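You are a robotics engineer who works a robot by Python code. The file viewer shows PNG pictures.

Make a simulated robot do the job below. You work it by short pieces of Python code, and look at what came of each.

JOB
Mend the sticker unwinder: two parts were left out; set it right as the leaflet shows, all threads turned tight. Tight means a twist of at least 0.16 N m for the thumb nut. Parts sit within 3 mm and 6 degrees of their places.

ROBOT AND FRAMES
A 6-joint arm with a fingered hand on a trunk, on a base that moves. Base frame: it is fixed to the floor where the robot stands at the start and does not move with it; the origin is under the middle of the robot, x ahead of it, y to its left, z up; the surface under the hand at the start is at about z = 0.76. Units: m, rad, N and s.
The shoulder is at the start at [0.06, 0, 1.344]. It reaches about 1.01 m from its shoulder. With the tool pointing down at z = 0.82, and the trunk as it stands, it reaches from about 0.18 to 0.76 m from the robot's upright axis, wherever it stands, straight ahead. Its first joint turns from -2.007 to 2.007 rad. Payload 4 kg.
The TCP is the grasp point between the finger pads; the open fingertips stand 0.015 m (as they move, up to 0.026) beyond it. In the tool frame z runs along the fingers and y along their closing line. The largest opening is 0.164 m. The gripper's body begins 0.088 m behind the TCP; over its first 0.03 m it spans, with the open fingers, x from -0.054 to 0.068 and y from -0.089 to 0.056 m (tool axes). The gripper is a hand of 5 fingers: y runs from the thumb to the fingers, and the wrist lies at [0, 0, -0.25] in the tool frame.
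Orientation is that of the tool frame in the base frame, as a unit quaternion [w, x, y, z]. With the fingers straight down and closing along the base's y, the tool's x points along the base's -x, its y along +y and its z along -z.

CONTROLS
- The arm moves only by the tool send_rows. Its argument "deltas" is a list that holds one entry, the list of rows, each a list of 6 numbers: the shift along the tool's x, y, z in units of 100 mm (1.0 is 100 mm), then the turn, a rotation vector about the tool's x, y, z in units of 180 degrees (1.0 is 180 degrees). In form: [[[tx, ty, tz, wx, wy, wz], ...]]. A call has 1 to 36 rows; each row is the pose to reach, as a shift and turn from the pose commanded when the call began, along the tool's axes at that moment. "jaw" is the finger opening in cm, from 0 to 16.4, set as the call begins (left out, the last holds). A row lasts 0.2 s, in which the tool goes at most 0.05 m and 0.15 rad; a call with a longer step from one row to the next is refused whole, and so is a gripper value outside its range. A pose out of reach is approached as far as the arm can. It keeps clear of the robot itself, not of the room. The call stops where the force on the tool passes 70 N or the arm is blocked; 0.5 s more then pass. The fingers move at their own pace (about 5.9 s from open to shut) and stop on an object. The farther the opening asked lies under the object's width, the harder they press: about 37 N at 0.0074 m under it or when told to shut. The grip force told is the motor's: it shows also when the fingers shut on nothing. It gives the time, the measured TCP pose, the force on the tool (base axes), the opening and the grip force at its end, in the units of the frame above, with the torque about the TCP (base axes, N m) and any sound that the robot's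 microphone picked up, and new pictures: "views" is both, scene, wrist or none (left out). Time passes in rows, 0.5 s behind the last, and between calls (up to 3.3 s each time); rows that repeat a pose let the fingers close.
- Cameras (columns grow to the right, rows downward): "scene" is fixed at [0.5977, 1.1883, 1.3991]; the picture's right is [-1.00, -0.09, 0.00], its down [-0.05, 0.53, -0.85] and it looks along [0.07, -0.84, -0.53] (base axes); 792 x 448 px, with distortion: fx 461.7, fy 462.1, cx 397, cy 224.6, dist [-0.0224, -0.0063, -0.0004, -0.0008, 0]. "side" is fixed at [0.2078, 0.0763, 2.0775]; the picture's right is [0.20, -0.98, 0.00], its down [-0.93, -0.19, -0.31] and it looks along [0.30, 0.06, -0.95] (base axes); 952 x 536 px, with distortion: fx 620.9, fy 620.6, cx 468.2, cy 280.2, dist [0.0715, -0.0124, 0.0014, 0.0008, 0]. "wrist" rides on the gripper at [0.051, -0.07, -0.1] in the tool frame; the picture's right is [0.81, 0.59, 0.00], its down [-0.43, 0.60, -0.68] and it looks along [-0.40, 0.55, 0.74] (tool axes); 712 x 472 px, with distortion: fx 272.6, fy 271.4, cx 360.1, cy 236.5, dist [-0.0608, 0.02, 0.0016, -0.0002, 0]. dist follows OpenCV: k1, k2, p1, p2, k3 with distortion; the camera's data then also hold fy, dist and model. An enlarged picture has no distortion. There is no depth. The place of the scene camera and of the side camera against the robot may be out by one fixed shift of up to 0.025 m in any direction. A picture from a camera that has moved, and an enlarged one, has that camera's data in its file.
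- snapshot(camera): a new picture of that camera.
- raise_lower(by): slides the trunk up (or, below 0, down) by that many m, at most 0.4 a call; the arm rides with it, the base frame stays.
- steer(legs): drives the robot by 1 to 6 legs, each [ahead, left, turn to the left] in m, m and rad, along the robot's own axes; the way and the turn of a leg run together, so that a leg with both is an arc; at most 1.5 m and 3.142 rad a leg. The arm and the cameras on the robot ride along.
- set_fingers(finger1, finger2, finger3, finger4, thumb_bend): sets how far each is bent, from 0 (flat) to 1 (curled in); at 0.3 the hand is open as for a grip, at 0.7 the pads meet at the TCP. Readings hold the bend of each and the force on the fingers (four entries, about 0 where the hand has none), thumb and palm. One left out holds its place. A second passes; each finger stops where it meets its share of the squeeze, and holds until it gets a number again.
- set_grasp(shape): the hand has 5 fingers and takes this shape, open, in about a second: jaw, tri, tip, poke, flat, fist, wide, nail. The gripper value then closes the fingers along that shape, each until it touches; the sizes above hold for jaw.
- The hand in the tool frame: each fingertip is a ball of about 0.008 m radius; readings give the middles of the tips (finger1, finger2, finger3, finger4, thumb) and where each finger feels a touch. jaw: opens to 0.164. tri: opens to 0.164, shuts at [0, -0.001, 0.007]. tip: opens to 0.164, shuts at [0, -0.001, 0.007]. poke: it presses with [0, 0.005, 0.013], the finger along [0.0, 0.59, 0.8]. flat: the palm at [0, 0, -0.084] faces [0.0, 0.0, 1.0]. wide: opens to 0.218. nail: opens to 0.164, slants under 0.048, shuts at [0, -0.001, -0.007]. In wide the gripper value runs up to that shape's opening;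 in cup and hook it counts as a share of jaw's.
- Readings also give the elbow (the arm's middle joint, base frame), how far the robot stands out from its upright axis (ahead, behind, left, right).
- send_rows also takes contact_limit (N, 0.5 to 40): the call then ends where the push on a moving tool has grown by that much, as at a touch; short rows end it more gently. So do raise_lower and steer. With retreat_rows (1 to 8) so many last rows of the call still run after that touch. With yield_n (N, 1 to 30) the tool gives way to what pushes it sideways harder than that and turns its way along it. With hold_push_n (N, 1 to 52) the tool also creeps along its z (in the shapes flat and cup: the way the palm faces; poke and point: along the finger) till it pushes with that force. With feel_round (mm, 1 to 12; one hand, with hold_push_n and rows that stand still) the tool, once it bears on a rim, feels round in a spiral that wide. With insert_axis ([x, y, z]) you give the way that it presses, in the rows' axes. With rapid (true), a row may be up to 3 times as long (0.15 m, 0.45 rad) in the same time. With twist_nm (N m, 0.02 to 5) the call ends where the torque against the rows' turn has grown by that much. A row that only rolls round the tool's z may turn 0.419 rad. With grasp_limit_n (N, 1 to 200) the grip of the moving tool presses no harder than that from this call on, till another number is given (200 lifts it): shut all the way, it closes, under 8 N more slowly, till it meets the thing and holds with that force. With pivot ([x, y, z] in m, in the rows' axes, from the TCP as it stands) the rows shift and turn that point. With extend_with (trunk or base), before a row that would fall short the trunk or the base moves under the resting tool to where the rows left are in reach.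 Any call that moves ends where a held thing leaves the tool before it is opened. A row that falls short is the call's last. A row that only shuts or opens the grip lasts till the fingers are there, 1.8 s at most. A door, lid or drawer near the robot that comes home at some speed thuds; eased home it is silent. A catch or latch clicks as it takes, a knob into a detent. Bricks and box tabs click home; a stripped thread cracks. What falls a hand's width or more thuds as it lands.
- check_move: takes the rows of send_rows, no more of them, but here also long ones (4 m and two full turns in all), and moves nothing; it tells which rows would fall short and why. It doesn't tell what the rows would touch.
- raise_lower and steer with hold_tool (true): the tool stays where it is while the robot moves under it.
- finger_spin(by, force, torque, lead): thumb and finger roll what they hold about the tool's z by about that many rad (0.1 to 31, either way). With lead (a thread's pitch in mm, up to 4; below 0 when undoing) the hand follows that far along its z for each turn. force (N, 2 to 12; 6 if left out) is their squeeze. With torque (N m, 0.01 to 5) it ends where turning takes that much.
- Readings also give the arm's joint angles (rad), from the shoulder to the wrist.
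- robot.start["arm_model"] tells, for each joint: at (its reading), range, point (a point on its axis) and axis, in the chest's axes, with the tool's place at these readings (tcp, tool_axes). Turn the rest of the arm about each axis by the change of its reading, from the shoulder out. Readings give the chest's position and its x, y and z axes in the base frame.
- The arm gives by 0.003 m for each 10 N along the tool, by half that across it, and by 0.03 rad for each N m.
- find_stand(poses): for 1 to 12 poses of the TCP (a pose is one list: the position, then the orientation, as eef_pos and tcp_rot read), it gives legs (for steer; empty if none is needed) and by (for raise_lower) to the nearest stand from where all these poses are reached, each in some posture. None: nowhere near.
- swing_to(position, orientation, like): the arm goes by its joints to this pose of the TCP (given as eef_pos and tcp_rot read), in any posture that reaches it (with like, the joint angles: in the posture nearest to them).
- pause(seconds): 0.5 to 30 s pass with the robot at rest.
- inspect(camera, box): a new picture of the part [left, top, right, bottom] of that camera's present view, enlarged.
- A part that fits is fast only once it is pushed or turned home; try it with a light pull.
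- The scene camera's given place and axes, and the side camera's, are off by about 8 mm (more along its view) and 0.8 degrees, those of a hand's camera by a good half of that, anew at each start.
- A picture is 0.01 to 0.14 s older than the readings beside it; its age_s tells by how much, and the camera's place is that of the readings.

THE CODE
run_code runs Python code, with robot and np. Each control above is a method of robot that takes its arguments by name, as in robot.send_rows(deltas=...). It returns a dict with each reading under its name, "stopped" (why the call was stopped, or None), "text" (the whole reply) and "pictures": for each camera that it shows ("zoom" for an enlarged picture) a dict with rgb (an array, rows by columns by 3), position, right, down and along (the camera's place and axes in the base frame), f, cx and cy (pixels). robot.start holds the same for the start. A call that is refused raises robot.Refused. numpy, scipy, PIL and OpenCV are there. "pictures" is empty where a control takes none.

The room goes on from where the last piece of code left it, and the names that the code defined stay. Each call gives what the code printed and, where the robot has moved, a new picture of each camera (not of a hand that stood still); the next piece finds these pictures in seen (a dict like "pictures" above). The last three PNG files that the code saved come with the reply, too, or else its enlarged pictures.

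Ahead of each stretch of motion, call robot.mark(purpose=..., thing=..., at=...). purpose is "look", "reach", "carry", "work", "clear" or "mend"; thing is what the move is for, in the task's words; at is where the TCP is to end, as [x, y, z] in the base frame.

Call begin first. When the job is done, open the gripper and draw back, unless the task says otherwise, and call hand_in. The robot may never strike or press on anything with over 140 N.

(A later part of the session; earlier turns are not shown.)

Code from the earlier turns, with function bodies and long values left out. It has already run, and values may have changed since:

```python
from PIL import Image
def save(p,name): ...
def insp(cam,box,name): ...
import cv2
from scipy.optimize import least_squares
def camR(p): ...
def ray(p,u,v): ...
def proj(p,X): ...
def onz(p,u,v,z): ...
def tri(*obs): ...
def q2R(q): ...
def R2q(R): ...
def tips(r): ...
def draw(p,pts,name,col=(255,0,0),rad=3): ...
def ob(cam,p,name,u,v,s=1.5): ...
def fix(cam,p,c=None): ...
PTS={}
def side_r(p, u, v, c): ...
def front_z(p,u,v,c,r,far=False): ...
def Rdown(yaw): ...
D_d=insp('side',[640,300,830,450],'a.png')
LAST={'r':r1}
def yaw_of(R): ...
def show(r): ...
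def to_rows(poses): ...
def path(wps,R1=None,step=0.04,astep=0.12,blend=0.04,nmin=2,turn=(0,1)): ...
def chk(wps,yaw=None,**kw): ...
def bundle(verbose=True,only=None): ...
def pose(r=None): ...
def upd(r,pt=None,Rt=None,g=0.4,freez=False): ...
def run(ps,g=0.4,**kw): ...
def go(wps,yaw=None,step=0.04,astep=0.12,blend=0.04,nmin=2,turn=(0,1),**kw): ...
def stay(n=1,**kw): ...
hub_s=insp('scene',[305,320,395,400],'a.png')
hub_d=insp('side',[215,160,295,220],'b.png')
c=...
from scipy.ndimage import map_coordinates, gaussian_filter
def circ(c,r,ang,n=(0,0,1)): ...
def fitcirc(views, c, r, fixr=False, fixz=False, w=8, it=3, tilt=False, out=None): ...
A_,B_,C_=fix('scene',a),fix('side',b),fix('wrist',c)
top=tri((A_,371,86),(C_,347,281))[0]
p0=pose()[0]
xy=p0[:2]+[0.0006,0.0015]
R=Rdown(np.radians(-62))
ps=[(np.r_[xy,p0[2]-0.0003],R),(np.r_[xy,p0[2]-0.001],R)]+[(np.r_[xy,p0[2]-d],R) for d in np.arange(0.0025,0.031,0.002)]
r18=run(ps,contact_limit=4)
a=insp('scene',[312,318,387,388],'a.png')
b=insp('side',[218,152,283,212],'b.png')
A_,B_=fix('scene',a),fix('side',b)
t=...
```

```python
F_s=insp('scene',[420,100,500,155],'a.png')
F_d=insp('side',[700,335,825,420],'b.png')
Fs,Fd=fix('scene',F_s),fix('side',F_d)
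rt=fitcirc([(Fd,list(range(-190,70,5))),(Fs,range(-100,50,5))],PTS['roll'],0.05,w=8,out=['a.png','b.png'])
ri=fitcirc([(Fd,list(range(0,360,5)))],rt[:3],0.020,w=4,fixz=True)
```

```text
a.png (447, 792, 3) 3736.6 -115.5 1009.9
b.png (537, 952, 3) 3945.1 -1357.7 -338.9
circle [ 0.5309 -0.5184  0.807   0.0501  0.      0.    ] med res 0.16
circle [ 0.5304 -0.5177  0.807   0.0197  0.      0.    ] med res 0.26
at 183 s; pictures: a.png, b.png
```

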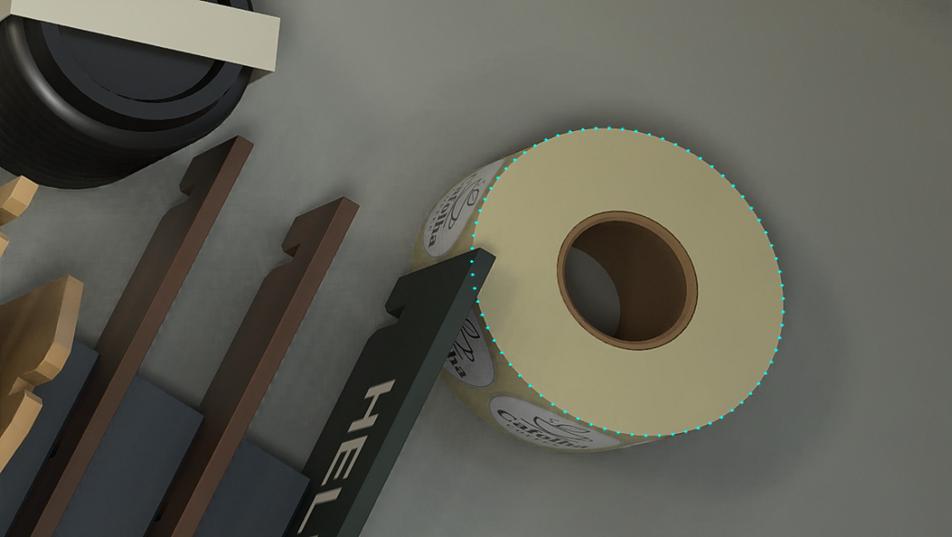

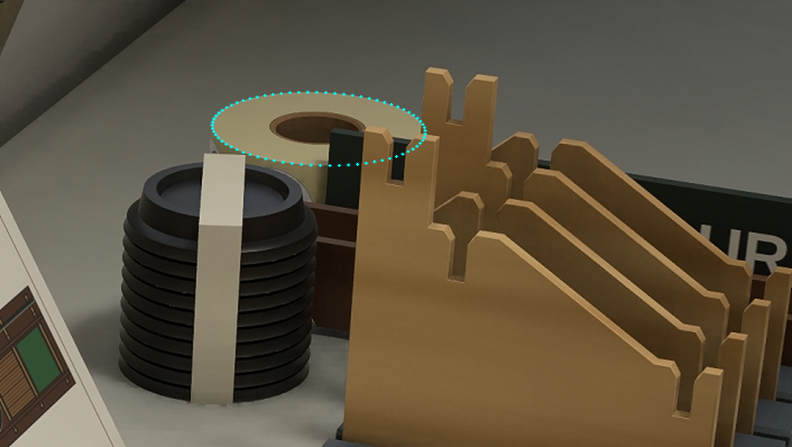

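```python
rb=fitcirc([(Fd,list(range(35,85,3))+list(range(150,200,3)))],rt[:3]-[0,0,0.05],0.05,fixr=True,fixz=True,w=10)
Dd=fix('side',D_d); c0=rt[:3]
def rel(n,X): d=X-c0; print(n,X,'r %.3f az %.0f dz %.3f'%(np.hypot(*d[:2]),np.degrees(np.arctan2(d[1],d[0])),d[2]))
X,e=tri((Fs,330,132),(Fd,481,247)); rel('sign near',X); print(e); zs_=X[2]
rel('sign far',onz(Fd,496,256,zs_)); rel('sign along',onz(Fd,430,394,zs_)); rel('sign along',onz(Fd,362,535,zs_))
X,e=tri((Fs,204,154),(Fd,280,17)); rel('band1',X);print(e)
X,e=tri((Fs,245,154),(Fd,276,71)); rel('band2',X);print(e)
X,e=tri((Fs,436,69),(Dd,343,281)); rel('divider',X);print(e)
for z in (0.79,0.795,0.80):
    X=onz(Fd,359,206,z); rel('rail',X); print(proj(Fs,X),proj(Fs,onz(Fd,300,320,z)))
rel('rail2',onz(Fd,254,145,0.795))
```

```text
circle [ 0.5319 -0.5203  0.757   0.05    0.      0.    ] med res 0.65
sign near [ 0.5273 -0.4639  0.8244] r 0.055 az 94 dz 0.017
[0.0001, 0.0001]
sign far [ 0.5253 -0.4688  0.8244] r 0.050 az 96 dz 0.017
sign along [ 0.4766 -0.4512  0.8244] r 0.086 az 129 dz 0.017
sign along [ 0.4278 -0.4335  0.8244] r 0.134 az 141 dz 0.017
band1 [ 0.5851 -0.3886  0.8399] r 0.141 az 67 dz 0.033
[0.0001, 0.0001]
band2 [ 0.567  -0.3887  0.8403] r 0.135 az 74 dz 0.033
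[0.0001, 0.0001]
divider [ 0.4824 -0.3129  0.9031] r 0.211 az 103 dz 0.096
[0.01, 0.01]
rail [ 0.5415 -0.4378  0.79  ] r 0.081 az 82 dz -0.017
[[295.3832 223.6649]] [[388.8052 239.254 ]]
rail [ 0.5402 -0.4359  0.795 ] r 0.083 az 84 dz -0.012
[[298.9404 214.8665]] [[392.2796 230.3516]]
rail [ 0.5389 -0.4339  0.8   ] r 0.085 az 85 dz -0.007
[[302.5161 206.0222]] [[395.772  221.4029]]
rail2 [ 0.5535 -0.4002  0.795 ] r 0.120 az 79 dz -0.012
at 183 s; pictures: none, as the robot has not moved
```

```python
ROLL=np.array([0.5308,-0.518])
robot.mark(purpose='clear',thing='red sleeve',at=[0.68,0.60,1.0])
stay(1,jaw=5.0)
p0=pose()[0]
go([[p0[0],p0[1],0.96],[0.68,0.60,1.0]],-56,step=0.035,jaw=10)
robot.mark(purpose='reach',thing='sticker roll',at=[*map(float,ROLL),0.803])
show(robot.set_grasp(shape='jaw'))
r19=show(robot.steer(legs=[[-0.128,-0.548,0.0]])); upd(r19); print(r19['robot x, y, heading'],r19['chest position'])
sl_s=insp('scene',[312,322,387,398],'a.png')
sl_d=insp('side',[218,158,288,218],'b.png')
chk([[0.49,-0.22,1.01],[*ROLL,0.99],[*ROLL,0.80]],-56)
```

```text
t 185.0 stopped None pos [0.7234 0.6828 0.826 ] yaw -61.8 z-axis [-0.0034  0.0021 -1.    ] F [0.1, 0.5, 1.0] T [-0.02, 0.0, 0.02] w 0.0508 gf 0.0
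  ff [0.1, 0.0, 0.0, 0.1, 0.0, 0.0] bend [0.01, 0.58, 0.58, 0.08, 0.57] j [-0.356, 1.199, 0.0, 1.546, 0.005, 0.396, -0.134]
  tips [[0.1093, -0.0358, -0.0075], [0.019, 0.027, 0.0071], [-0.0184, 0.0268, 0.0072], [-0.1086, -0.035, -0.0077], [-0.0001, -0.0331, 0.006]]
  > mean force: [-0.05, 0.15, 0.7]
  > joints allow a turn about the tool's z of: [3.142, -2.793]
t 187.3 stopped None pos [0.6783 0.5993 1.0034] yaw -56.1 z-axis [-0.0019 -0.0035 -1.    ] F [0.4, -0.1, -0.3] T [-0.01, 0.02, 0.0] w 0.0999 gf 0.0
  ff [0.0, 0.1, 0.1, 0.0, 0.0, 0.0] bend [0.0, 0.46, 0.46, 0.09, 0.46] j [-0.227, 0.667, 0.0, 2.002, -0.003, 0.475, -0.351]
  tips [[0.1122, -0.0362, -0.0104], [0.0338, 0.0459, 0.0071], [-0.0337, 0.0478, 0.0067], [-0.1078, -0.0355, -0.0062], [-0.0003, -0.0574, 0.0061]]
  > joints allow a turn about the tool's z of: [3.316, -2.618]
t 188.2 stopped None pos [0.6782 0.5991 1.0036] yaw -56.3 z-axis [-0.0046 -0.0043 -1.    ] F [-0.1, 0.0, -0.1] T [0.01, 0.03, -0.01] w 0.1612 gf 0.1
  ff [0.0, 0.1, 0.0, 0.0, 0.0, 0.0] bend [0.3, 0.3, 0.3, 0.3, 0.31] j [-0.227, 0.667, 0.0, 2.002, -0.005, 0.475, -0.349]
  tips [[0.0859, -0.0284, 0.007], [0.0531, 0.0713, 0.0069], [-0.0524, 0.0722, 0.0057], [-0.0856, -0.0266, 0.0066], [-0.0006, -0.0898, 0.0061]]
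t 191.7 stopped None pos [0.5565 0.0488 1.0044] yaw -56.6 z-axis [-0.0028 -0.0053 -1.    ] F [-0.8, 0.7, -0.2] T [-0.03, 0.0, -0.02] w 0.1633 gf 0.1
  ff [0.1, 0.0, 0.0, 0.1, 0.0, 0.0] bend [0.3, 0.3, 0.3, 0.3, 0.3] j [-0.227, 0.667, 0.0, 2.002, -0.007, 0.475, -0.347]
  tips [[0.0859, -0.0284, 0.007], [0.0531, 0.0713, 0.0069], [-0.0525, 0.0731, 0.0071], [-0.0852, -0.0281, 0.007], [-0.0006, -0.0898, 0.0061]]
[0.0397, -0.0609, 0.001] [0.0425, -0.0569, 1.3441]
a.png (447, 792, 3) 2696.8 674.1 -569.2
b.png (537, 952, 3) 5577.6 2391.3 1091.0
24 every row is in reach
fingertips at the last pose, as now bent (base frame): [[0.46, -0.464, 0.791], [0.562, -0.435, 0.791], [0.622, -0.523, 0.791], [0.556, -0.606, 0.791], [0.457, -0.57, 0.791]]
at 192 s; pictures: scene, wrist, side, a.png, b.png
```

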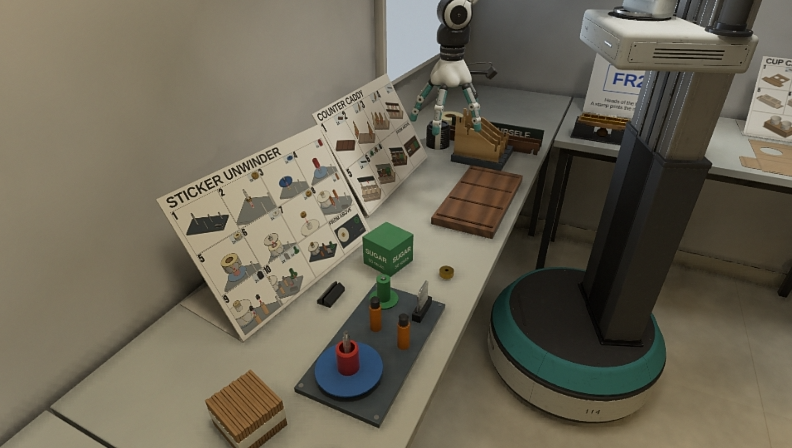

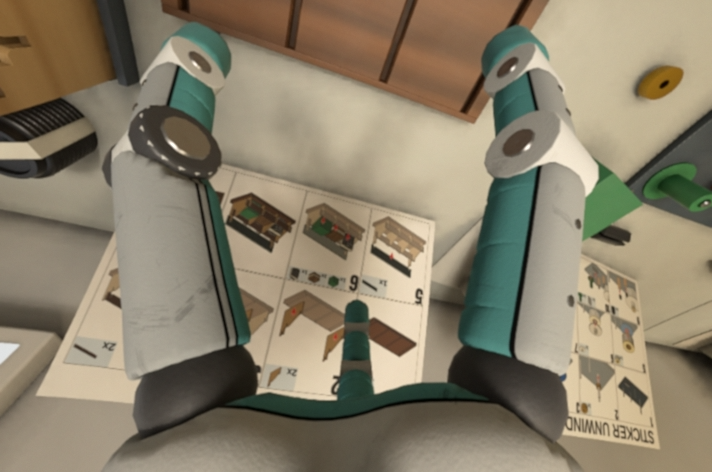

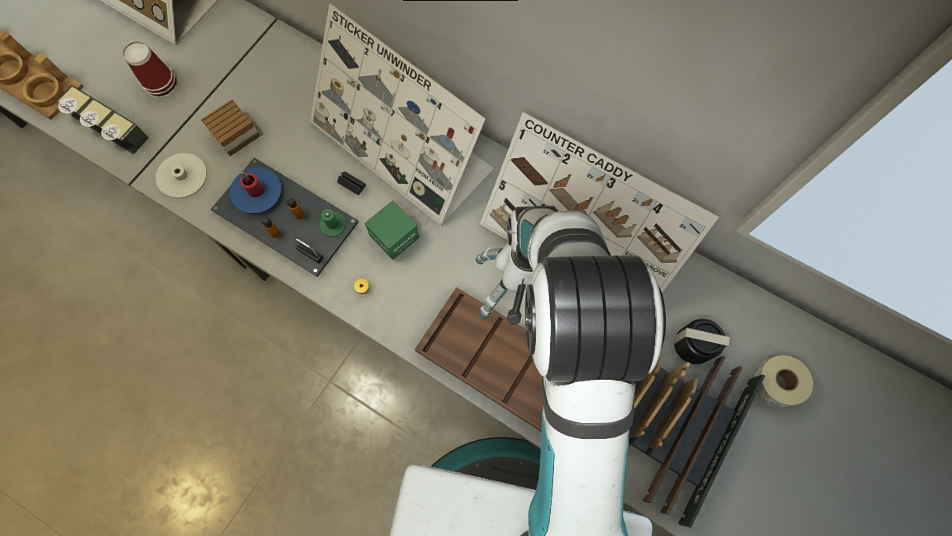

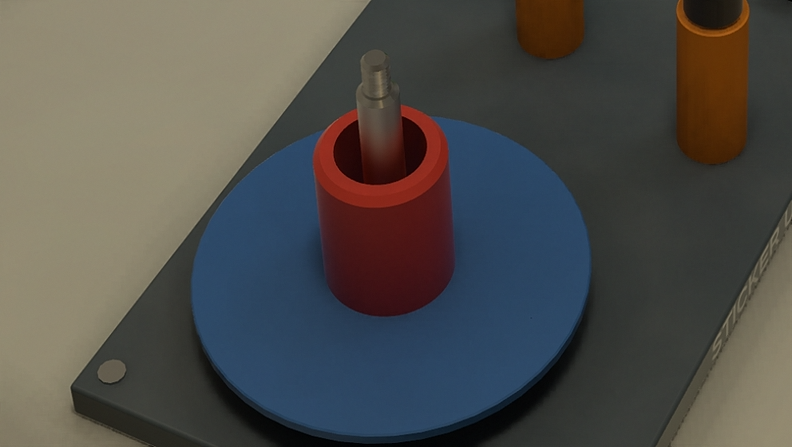

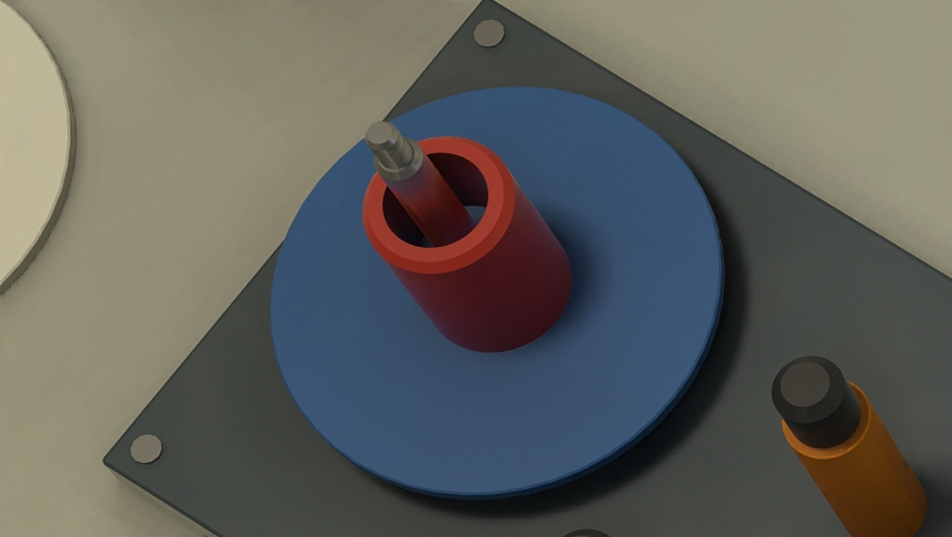

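```python
SL=fitcirc([(fix('scene',sl_s),range(-30,240,6)),(fix('side',sl_d),list(range(110,360,6)))],[0.7232,0.6834,0.8361],0.0131,w=5)
robot.mark(purpose='reach',thing='sticker roll',at=[*map(float,ROLL),0.803])
r20=go([[*ROLL,0.99],[*ROLL,0.862]],-56,step=0.04,blend=0.06,jaw=11.8)
roll_w=insp('wrist',[220,50,540,290],'c.png')
draw(fix('wrist',roll_w),np.r_[circ(rt[:3],0.05,range(0,360,15)),[[0.5253,-0.4688,0.8244]]],'c.png',rad=1)
h3s=insp('scene',[410,70,500,140],'a.png'); draw(fix('scene',h3s),tips(r20),'a.png')
```

```text
circle [0.7229 0.6833 0.8362 0.0131 0.     0.    ] med res 0.02
t 197.3 stopped None pos [ 0.5325 -0.5213  0.8602] yaw -56.1 z-axis [-0.0035  0.0019 -1.    ] F [0.0, -0.6, -1.0] T [-0.01, 0.0, 0.02] w 0.1178 gf 0.1
  ff [0.0, 0.0, 0.0, 0.1, 0.0, 0.0] bend [0.41, 0.41, 0.41, 0.41, 0.41] j [0.82, 1.288, 0.0, 1.189, 0.0, 0.667, -1.41]
  tips [[0.0629, -0.0197, 0.0073], [0.0381, 0.0544, 0.0068], [-0.0384, 0.0548, 0.0067], [-0.0635, -0.0197, 0.0068], [-0.0004, -0.067, 0.0062]]
  > joints allow a turn about the tool's z of: [4.363, -1.571]
c.png (475, 712, 3) 515.2 315.7 370.8
a.png (447, 792, 3) 2932.7 25.7 984.5
at 197 s; pictures: scene, wrist, side, c.png, a.png
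```

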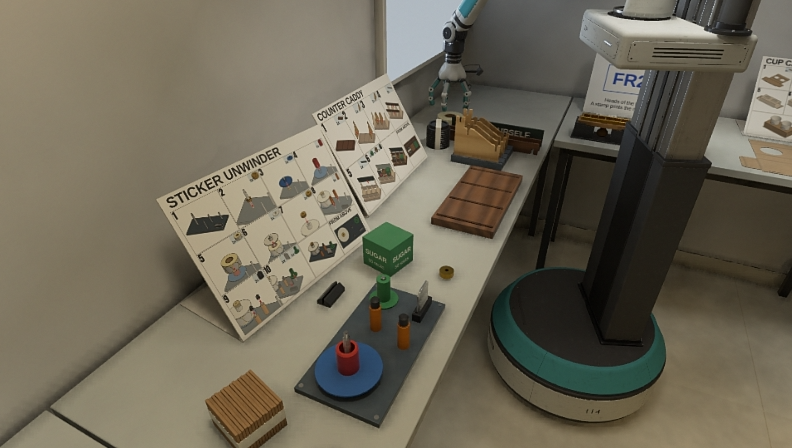

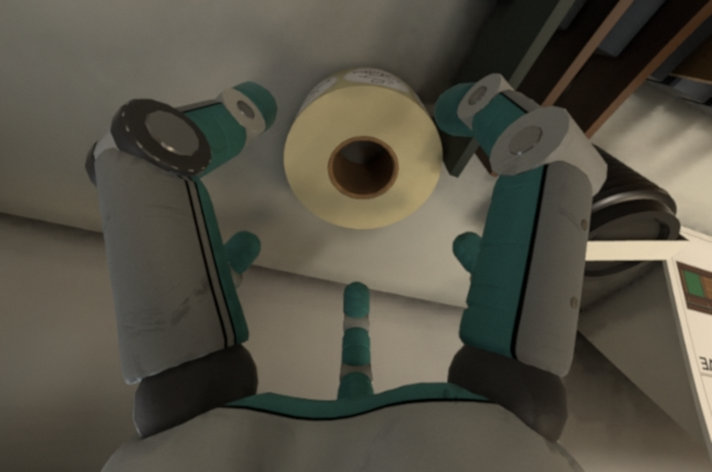

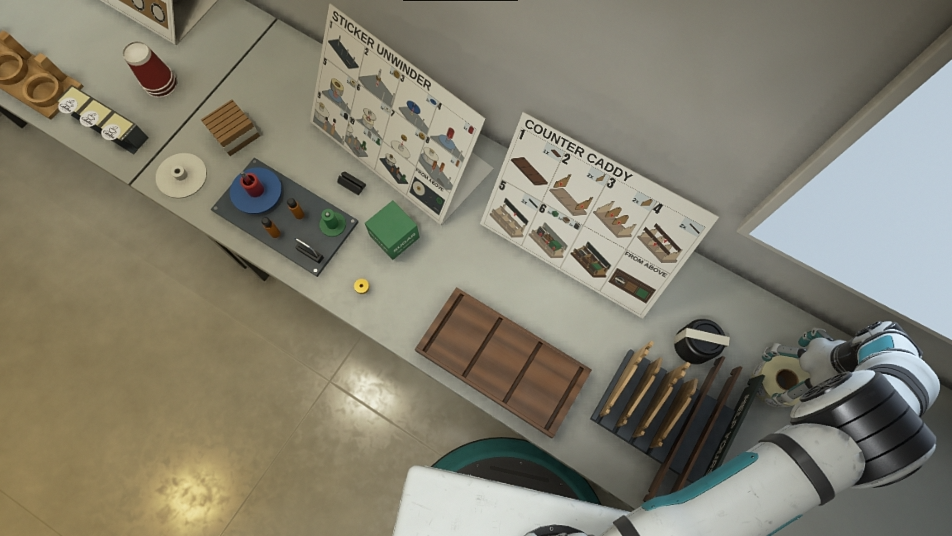

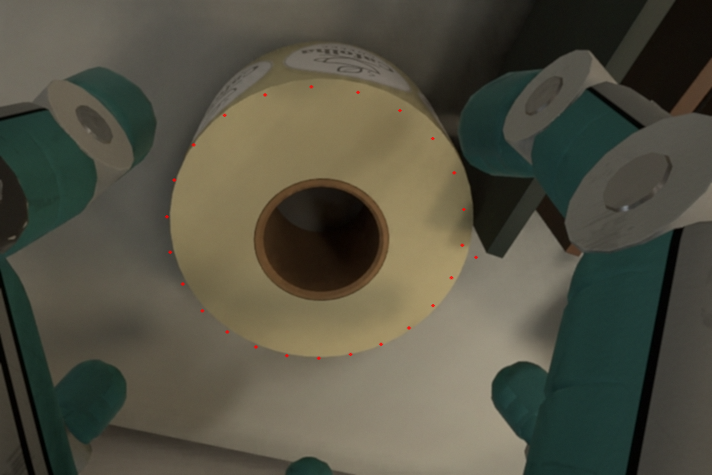

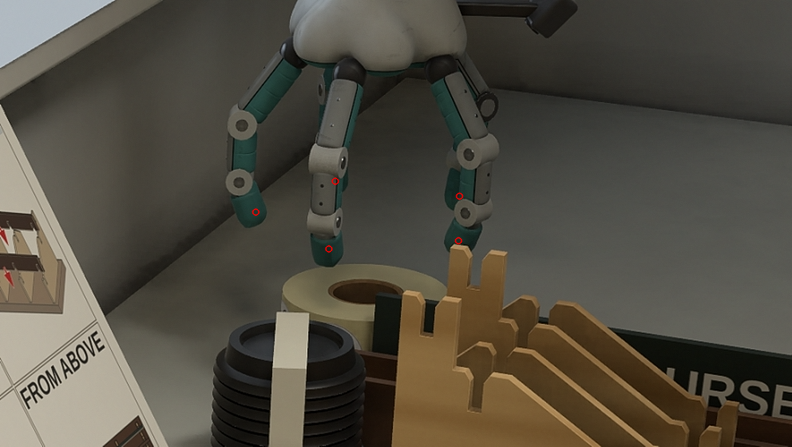

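```python
Rw=fix('wrist',roll_w)
x1=fitcirc([(Rw,range(0,360,6))],rt[:3],0.05,fixr=True,w=10)
x2=fitcirc([(Rw,range(0,360,6)),(Fd,list(range(-190,70,15)))],rt[:3],0.05,w=10,out=['c.png'])
c0=x1[:3]
zs_=c0[2]+0.018
for uv in [(487,252),(501,258),(630,20)]: rel('sign',onz(Rw,*uv,zs_))
rel('rail',onz(Rw,567,250,c0[2]-0.008))
print(pose(),pose(r20)[0])
```

```text
circle [ 0.5284 -0.5164  0.8089  0.05    0.      0.    ] med res 0.13
circle [ 0.5291 -0.5164  0.8078  0.0504  0.      0.    ] med res 0.18
sign [ 0.5223 -0.4665  0.8269] r 0.050 az 97 dz 0.018
sign [ 0.5244 -0.4618  0.8269] r 0.055 az 94 dz 0.018
sign [ 0.4643 -0.4463  0.8269] r 0.095 az 132 dz 0.018
rail [ 0.5374 -0.4285  0.8009] r 0.088 az 84 dz -0.008
(array([ 0.5315, -0.5193,  0.8613]), array([[-0.5589,  0.8292, -0.0014],
       [ 0.8292,  0.5589,  0.0008],
       [ 0.0014, -0.0008, -1.    ]])) [ 0.5325 -0.5213  0.8602]
at 197 s; pictures: c.png
```

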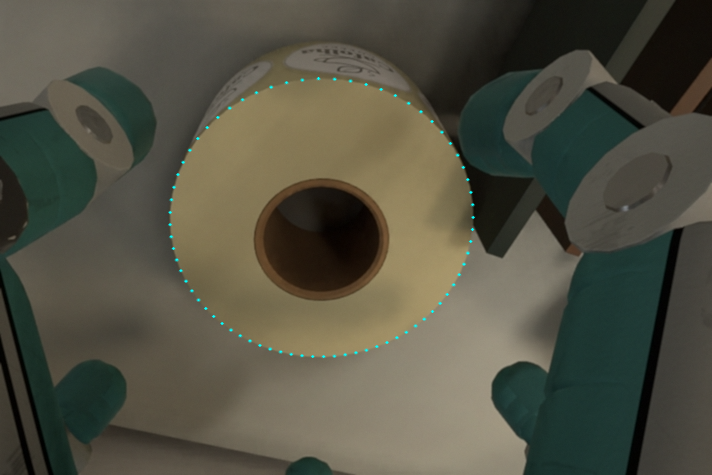

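```python
ROLL=np.array([0.529,-0.5182])
robot.mark(purpose='reach',thing='sticker roll',at=[*map(float,ROLL),0.801])
r21=go([[*ROLL,0.845],[*ROLL,0.801]],-56,step=0.006,contact_limit=3)
a=insp('wrist',[120,60,620,400],'a.png')
x1=fitcirc([(fix('wrist',a),list(range(-90,90,6))+list(range(160,200,4)))],[0.5287,-0.5164,0.809],0.05,fixr=True,w=10)
```

```text
t 200.5 stopped None pos [ 0.5293 -0.5184  0.7994] yaw -56.1 z-axis [-0.0053  0.0028 -1.    ] F [0.0, 0.0, -0.6] T [-0.02, 0.03, -0.01] w 0.1178 gf 0.0
  ff [0.1, 0.0, 0.1, 0.0, 0.0, 0.1] bend [0.41, 0.41, 0.41, 0.41, 0.41] j [0.82, 1.44, 0.0, 1.063, 0.0, 0.642, -1.412]
  tips [[0.0629, -0.0197, 0.0073], [0.0381, 0.0544, 0.0068], [-0.0384, 0.0548, 0.0067], [-0.0635, -0.0197, 0.0068], [-0.0004, -0.067, 0.0062]]
  > joints allow a turn about the tool's z of: [4.363, -1.571]
a.png (475, 712, 3) 361.2 341.8 247.7
circle [ 0.5289 -0.517   0.8082  0.05    0.      0.    ] med res 0.17
at 201 s; pictures: scene, wrist, side, a.png
```

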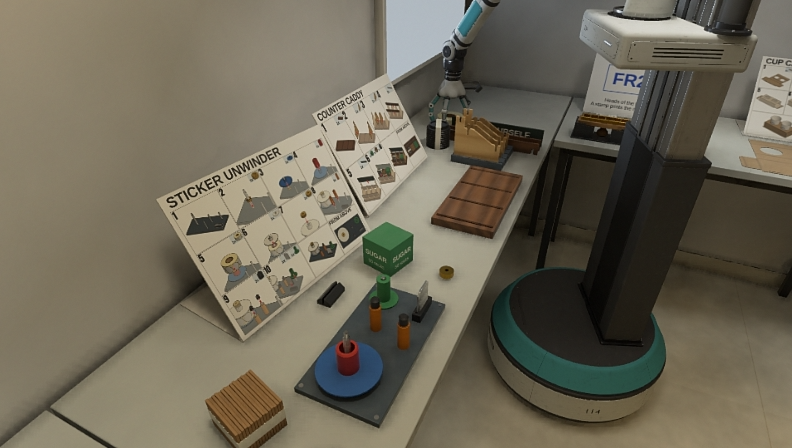

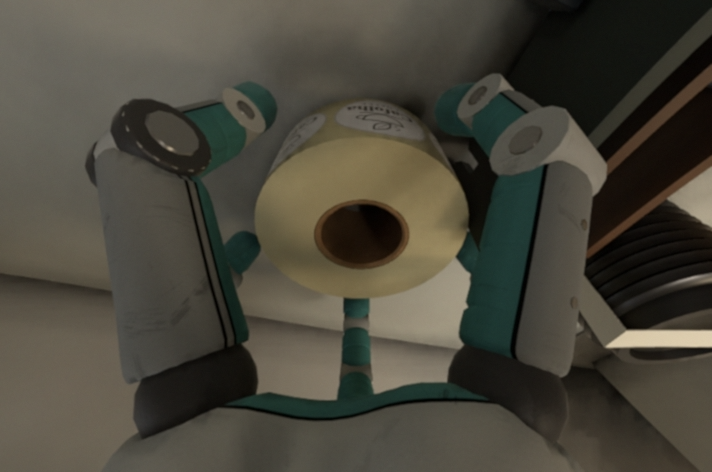

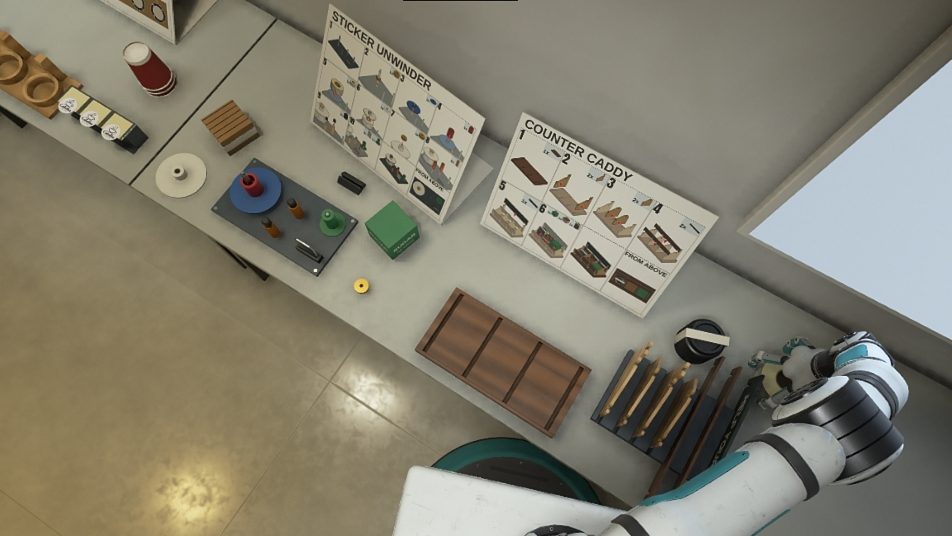

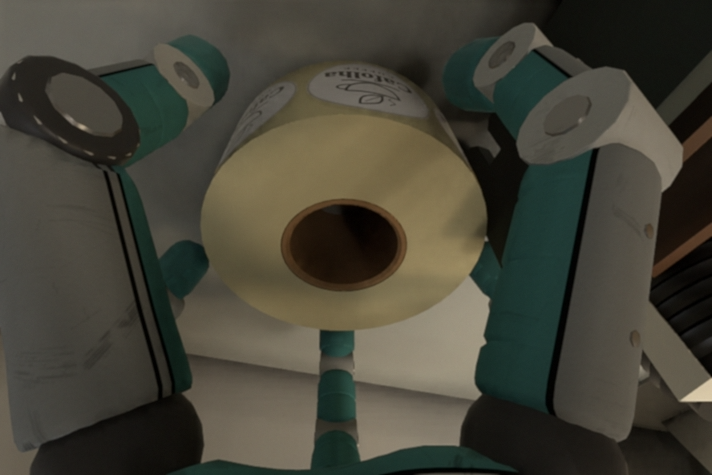

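```python
r22=stay(6,jaw=0,grasp_limit_n=25)
robot.mark(purpose='carry',thing='sticker roll',at=[0.7229,0.6833,0.828])
p0=pose()[0]
if r22['gripper_force']>15 and r22['width']>0.085:
    r23=go([p0+[0.001,-0.005,0.012],p0+[0.002,-0.012,0.085]],-56,step=0.015,blend=0.006)
a=insp('wrist',[120,60,620,400],'a.png')
b=insp('scene',[410,70,500,140],'b.png')
p_,R_=pose(LAST['r'])
x1=fitcirc([(fix('wrist',a),list(range(-90,90,6))+list(range(160,200,4)))],p_+[0,0,0.009],0.05,fixr=True,w=10); print(x1[:3]-p_)
```

```text
t 203.4 stopped None pos [ 0.5293 -0.5187  0.7992] yaw -56.1 z-axis [-0.0053  0.0028 -1.    ] F [0.2, -0.2, 0.6] T [-0.03, 0.04, -0.01] w 0.0908 gf 24.9
  ff [21.8, 21.9, 21.9, 22.2, 21.7, 0.0] bend [0.47, 0.46, 0.48, 0.49, 0.48] j [0.82, 1.44, 0.0, 1.063, -0.002, 0.642, -1.41]
  tips [[0.0537, -0.0176, 0.0059], [0.0333, 0.0462, 0.0066], [-0.031, 0.0426, 0.0064], [-0.0488, -0.016, 0.0065], [-0.0004, -0.0523, 0.0063]]
  > mean force: [0.05, -0.17, 0.11]
  > touch: [[0.0487, -0.0153, 0.0054], [0.0305, 0.0413, 0.0063], [-0.0282, 0.0391, 0.0063], [-0.0441, -0.0152, 0.0056], [0.0009, -0.0478, 0.0054]]
  > joints allow a turn about the tool's z of: [4.363, -1.571]
t 205.5 stopped None pos [ 0.5294 -0.5314  0.886 ] yaw -56.2 z-axis [ 0.0054  0.0016 -1.    ] F [-0.1, 0.5, -2.8] T [-0.04, -0.01, 0.02] w 0.0907 gf 24.6
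  ff [23.1, 22.8, 21.5, 22.1, 21.5, 0.0] bend [0.47, 0.46, 0.48, 0.49, 0.48] j [0.836, 1.241, 0.0, 1.204, 0.009, 0.695, -1.433]
  tips [[0.0537, -0.0176, 0.0059], [0.0331, 0.0453, 0.0061], [-0.031, 0.0426, 0.0064], [-0.048, -0.0156, 0.0064], [-0.0004, -0.0523, 0.0063]]
  > touch: [[0.0487, -0.0162, 0.0061], [0.031, 0.0424, 0.0057], [-0.028, 0.0397, 0.0061], [-0.044, -0.0157, 0.0059], [0.0008, -0.048, 0.006]]
  > joints allow a turn about the tool's z of: [4.363, -1.571]
a.png (475, 712, 3) 361.2 341.8 247.7
b.png (447, 792, 3) 2932.7 25.7 984.5
circle [ 0.5295 -0.5291  0.8965  0.05    0.      0.    ] med res 0.31
[0.0001 0.0023 0.0105]
at 205 s; pictures: scene, wrist, side, a.png, b.png
```

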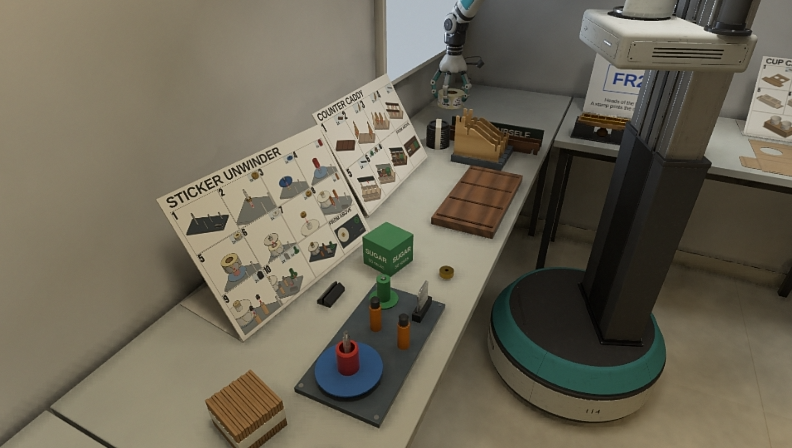

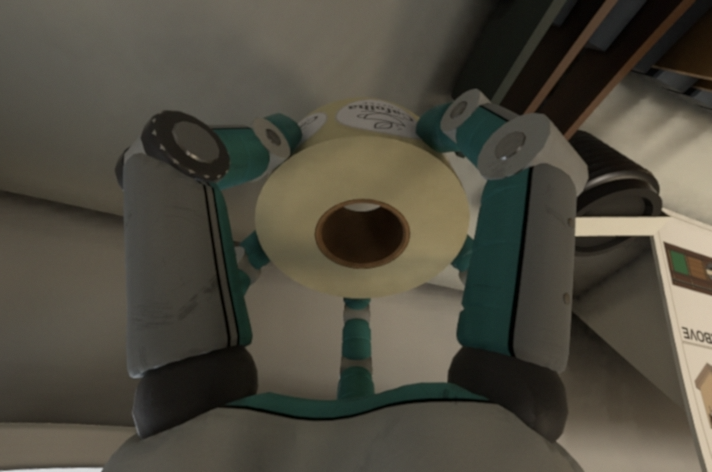

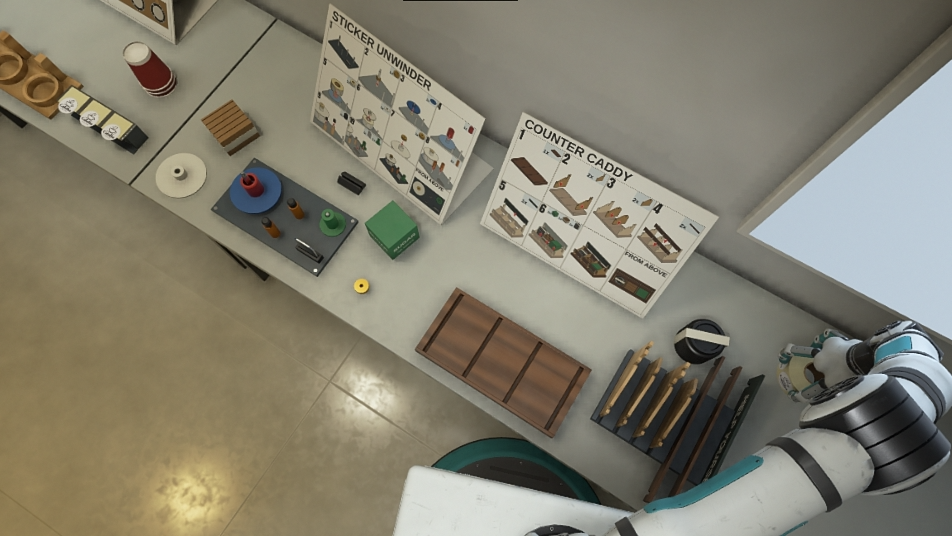

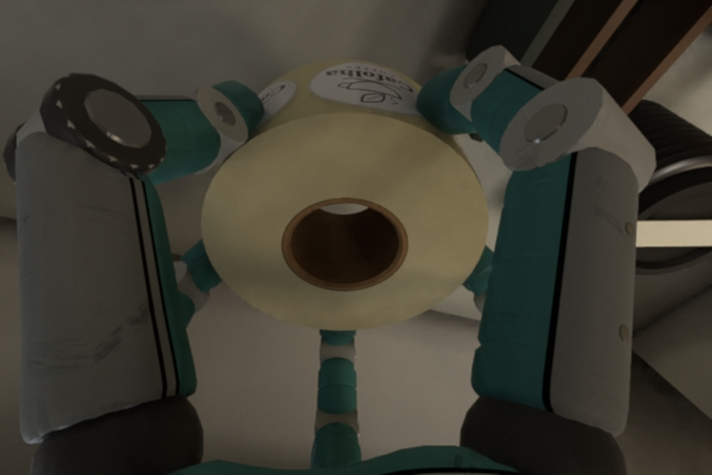

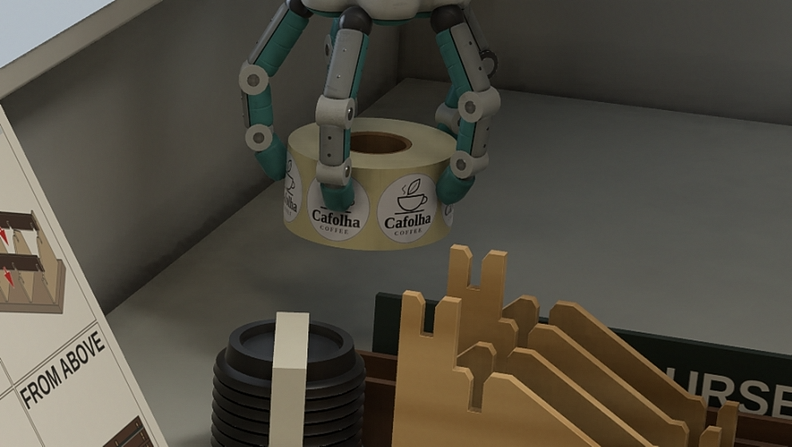

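```python
robot.mark(purpose='carry',thing='sticker roll',at=[0.7229,0.681,0.828])
p0=pose()[0]
r24=go([[p0[0]-0.01,p0[1],1.005],[0.51,-0.22,1.005],[0.56,0.06,1.0]],-56,step=0.04,blend=0.08)
assert not r24['stopped']
r25=show(robot.steer(legs=[[0.122,0.548,0.0]])); upd(r25); print(r25['robot x, y, heading'],r25['chest position'])
assert not r25['stopped']
xy=SL[:2]-[0.0,0.0023]
r26=go([[*xy,0.975],[*xy,0.925]],-58,step=0.025)
a=insp('scene',[290,280,400,380],'a.png')
b=insp('side',[195,125,285,210],'b.png')
c=insp('wrist',[220,90,500,320],'c.png')
```

```text
t 211.0 stopped None pos [0.5581 0.0594 0.9994] yaw -56.2 z-axis [ 0.0054  0.0016 -1.    ] F [-0.5, -0.1, -3.1] T [-0.04, -0.02, 0.02] w 0.0907 gf 25.5
  ff [23.3, 23.4, 21.8, 22.0, 21.8, 0.0] bend [0.47, 0.46, 0.48, 0.49, 0.48] j [-0.25, 0.677, 0.0, 1.995, 0.003, 0.463, -0.344]
  tips [[0.0538, -0.0167, 0.0057], [0.0331, 0.0465, 0.0058], [-0.031, 0.0426, 0.0064], [-0.048, -0.0156, 0.0064], [-0.0004, -0.0523, 0.0063]]
  > touch: [[0.0493, -0.0158, 0.0065], [0.031, 0.0428, 0.0066], [-0.0279, 0.0404, 0.0063], [-0.0443, -0.015, 0.0056], [0.001, -0.0484, 0.0059]]
  > joints allow a turn about the tool's z of: [3.316, -2.618]
t 214.4 stopped None pos [0.6818 0.627  0.9997] yaw -56.2 z-axis [ 0.0054  0.0016 -1.    ] F [0.3, 0.2, -2.9] T [0.0, 0.0, 0.0] w 0.0905 gf 25.3
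  ff [23.8, 23.8, 21.2, 21.9, 22.0, 0.1] bend [0.47, 0.46, 0.48, 0.49, 0.48] j [-0.248, 0.679, 0.0, 1.995, 0.003, 0.461, -0.346]
  tips [[0.0538, -0.0186, 0.0056], [0.0334, 0.0449, 0.0061], [-0.031, 0.0426, 0.0064], [-0.048, -0.0156, 0.0064], [-0.0004, -0.0523, 0.0063]]
  > touch: [[0.0499, -0.0148, 0.0061], [0.0313, 0.0417, 0.0058], [-0.0281, 0.04, 0.0066], [-0.0439, -0.0145, 0.0056], [0.001, -0.0477, 0.0055]]
[0.1614, 0.5062, 0.001] [0.1676, 0.5121, 1.3441]
t 216.1 stopped None pos [0.7231 0.684  0.9241] yaw -58.2 z-axis [ 0.001   0.0017 -1.    ] F [0.2, -0.2, -2.5] T [0.01, 0.0, -0.01] w 0.0905 gf 25.5
  ff [23.8, 23.9, 21.2, 21.9, 22.1, 0.0] bend [0.47, 0.46, 0.48, 0.49, 0.48] j [-0.332, 0.946, 0.0, 1.731, 0.002, 0.463, -0.225]
  tips [[0.0538, -0.0186, 0.0056], [0.0334, 0.0449, 0.0061], [-0.031, 0.0426, 0.0064], [-0.048, -0.0156, 0.0064], [-0.0004, -0.0523, 0.0063]]
  > touch: [[0.0506, -0.0147, 0.0062], [0.0302, 0.0417, 0.0058], [-0.0291, 0.0399, 0.0064], [-0.0441, -0.0151, 0.0059], [0.0007, -0.048, 0.006]]
  > joints allow a turn about the tool's z of: [3.142, -2.793]
a.png (447, 792, 3) 2053.9 627.8 -246.6
b.png (537, 952, 3) 3941.3 1908.7 977.5
c.png (475, 712, 3) 544.8 356.0 304.0
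at 216 s; pictures: scene, wrist, side, a.png, b.png, c.png
```

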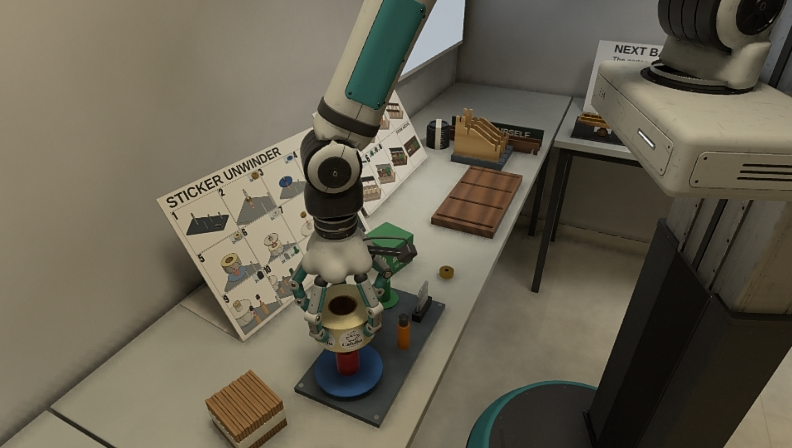

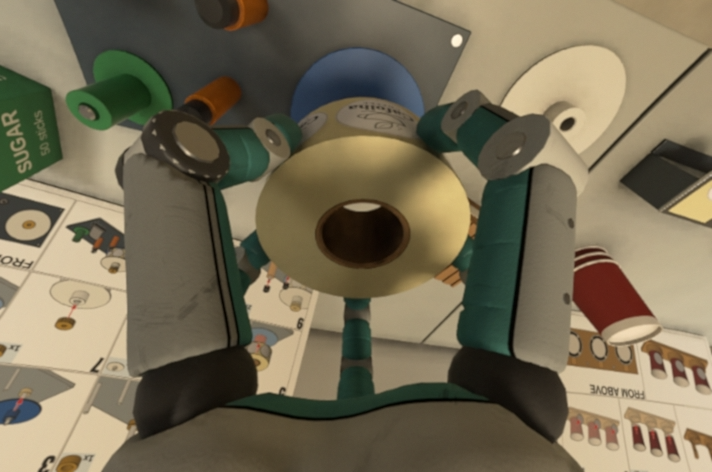

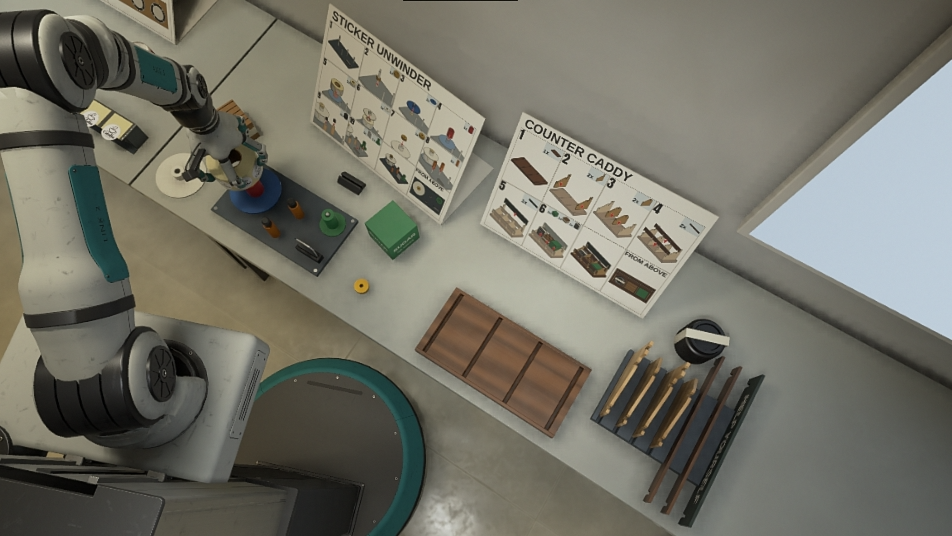

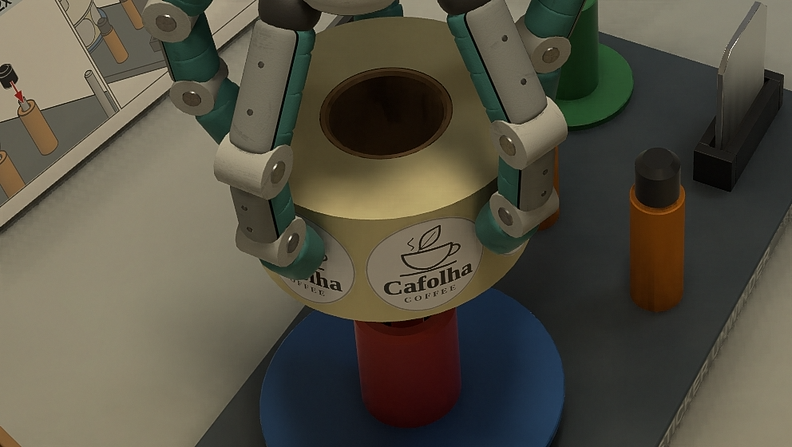

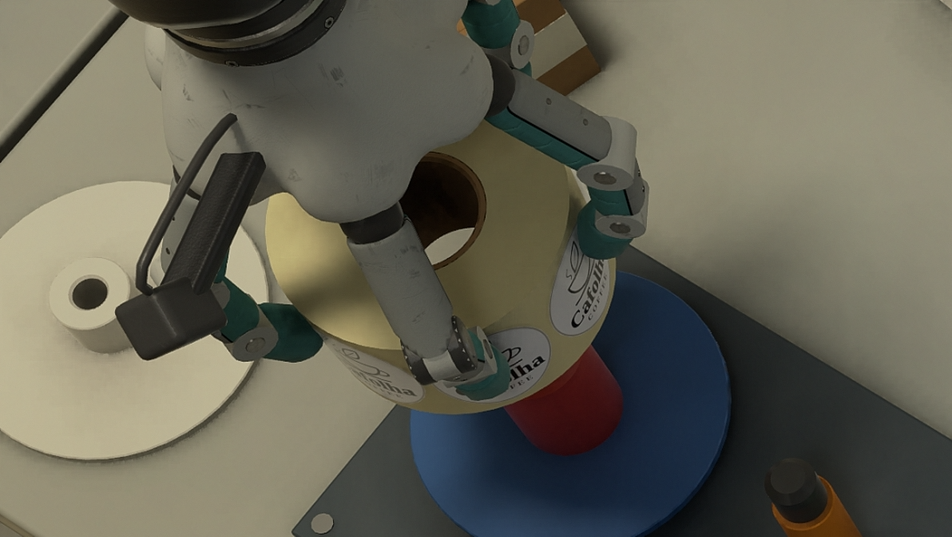

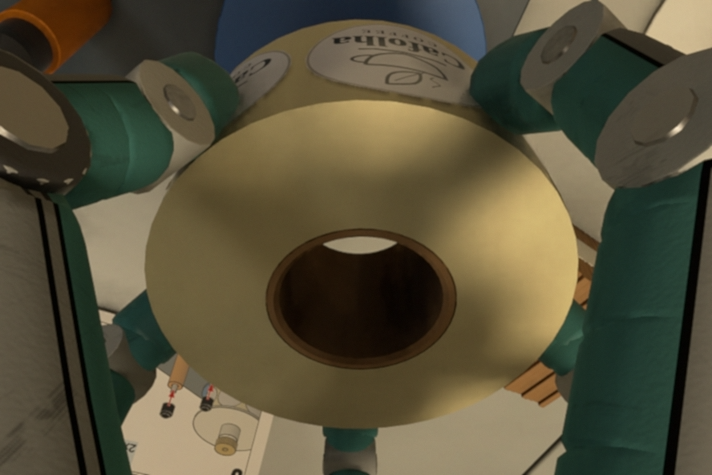

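```python
A_,B_,C_=fix('scene',a),fix('side',b),fix('wrist',c)
top=tri((A_,386,112),(C_,361,301))[0]; print(top)
t=fitcirc([(A_,range(0,360,8)),(B_,range(-100,15,5))],top,0.0222,w=6)
bt=fitcirc([(A_,range(55,135,4)),(B_,list(range(185,225,3))+list(range(250,290,3)))],t[:3]-[0,0,0.048],0.05,fixr=True,out=['a.png','b.png'])
print(pose(),SL)
```

```text
[0.7227 0.686  0.9322]
circle [0.7225 0.6869 0.9332 0.0229 0.     0.    ] med res 0.23
circle [0.7227 0.6867 0.8848 0.05   0.     0.    ] med res 0.12
(array([0.723 , 0.6822, 0.9246]), array([[-0.529 ,  0.8486,  0.0004],
       [ 0.8486,  0.529 ,  0.0007],
       [ 0.0004,  0.0007, -1.    ]])) [0.7229 0.6833 0.8362 0.0131 0.     0.    ]
at 216 s; pictures: a.png, b.png
```

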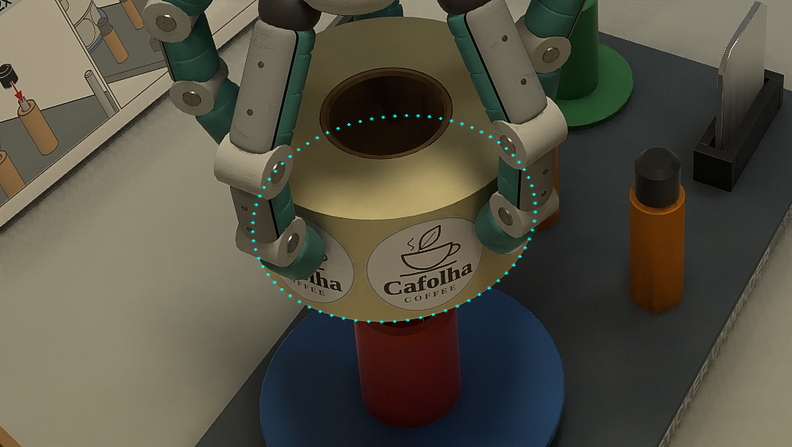

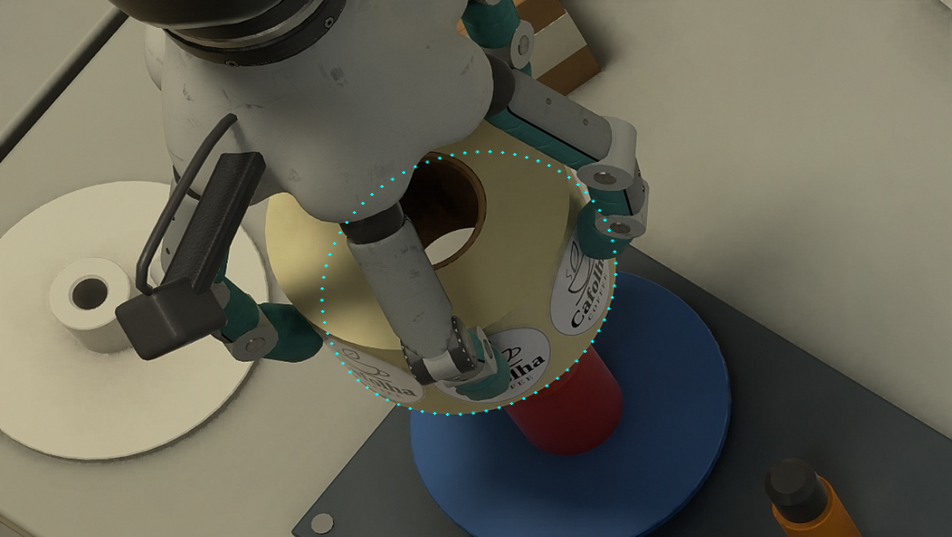

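```python
def meas_roll(zguess,xy=(0.7229,0.6833)):
    a=insp('scene',[292,305,402,405],'a.png'); b=insp('side',[202,138,292,223],'b.png')
    A_,B_=fix('scene',a),fix('side',b)
    bt=fitcirc([(A_,range(55,135,4)),(B_,list(range(185,225,3))+list(range(250,290,3)))],[*xy,zguess],0.05,fixr=True,w=10,out=['a.png','b.png'])
    t=fitcirc([(A_,range(0,360,8)),(B_,range(-100,15,5))],bt[:3]+[0,0,0.0484],0.0229,fixr=True,w=3)
    return bt,t
p0=pose()[0]; xy=p0[:2]+[0.0001,-0.0022]
r27=go([[*xy,p0[2]-0.012],[*xy,p0[2]-0.0435]],-58,step=0.012)
bt,t=meas_roll(0.841)
```

```text
t 217.6 stopped None pos [0.7248 0.6812 0.8814] yaw -57.9 z-axis [ 0.0008 -0.0027 -1.    ] F [-0.3, 0.2, -2.0] T [-0.02, -0.01, 0.01] w 0.0905 gf 25.0
  ff [23.8, 23.9, 21.2, 22.0, 22.0, 0.0] bend [0.47, 0.46, 0.48, 0.49, 0.48] j [-0.328, 1.047, 0.0, 1.676, 0.002, 0.417, -0.232]
  tips [[0.0538, -0.0186, 0.0056], [0.0341, 0.0463, 0.006], [-0.031, 0.0426, 0.0064], [-0.048, -0.0156, 0.0064], [-0.0004, -0.0523, 0.0063]]
  > touch: [[0.0506, -0.0151, 0.0066], [0.0313, 0.0423, 0.0059], [-0.0278, 0.04, 0.0061], [-0.0433, -0.0152, 0.0062], [0.0009, -0.0481, 0.0063]]
  > joints allow a turn about the tool's z of: [3.142, -2.793]
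a.png (447, 792, 3) 2048.8 618.5 -356.7
b.png (537, 952, 3) 3941.3 1866.0 896.5
circle [0.7234 0.6849 0.8431 0.05   0.     0.    ] med res 0.11
circle [0.7233 0.6851 0.8916 0.0229 0.     0.    ] med res 0.22
at 218 s; pictures: scene, wrist, side, a.png, b.png
```

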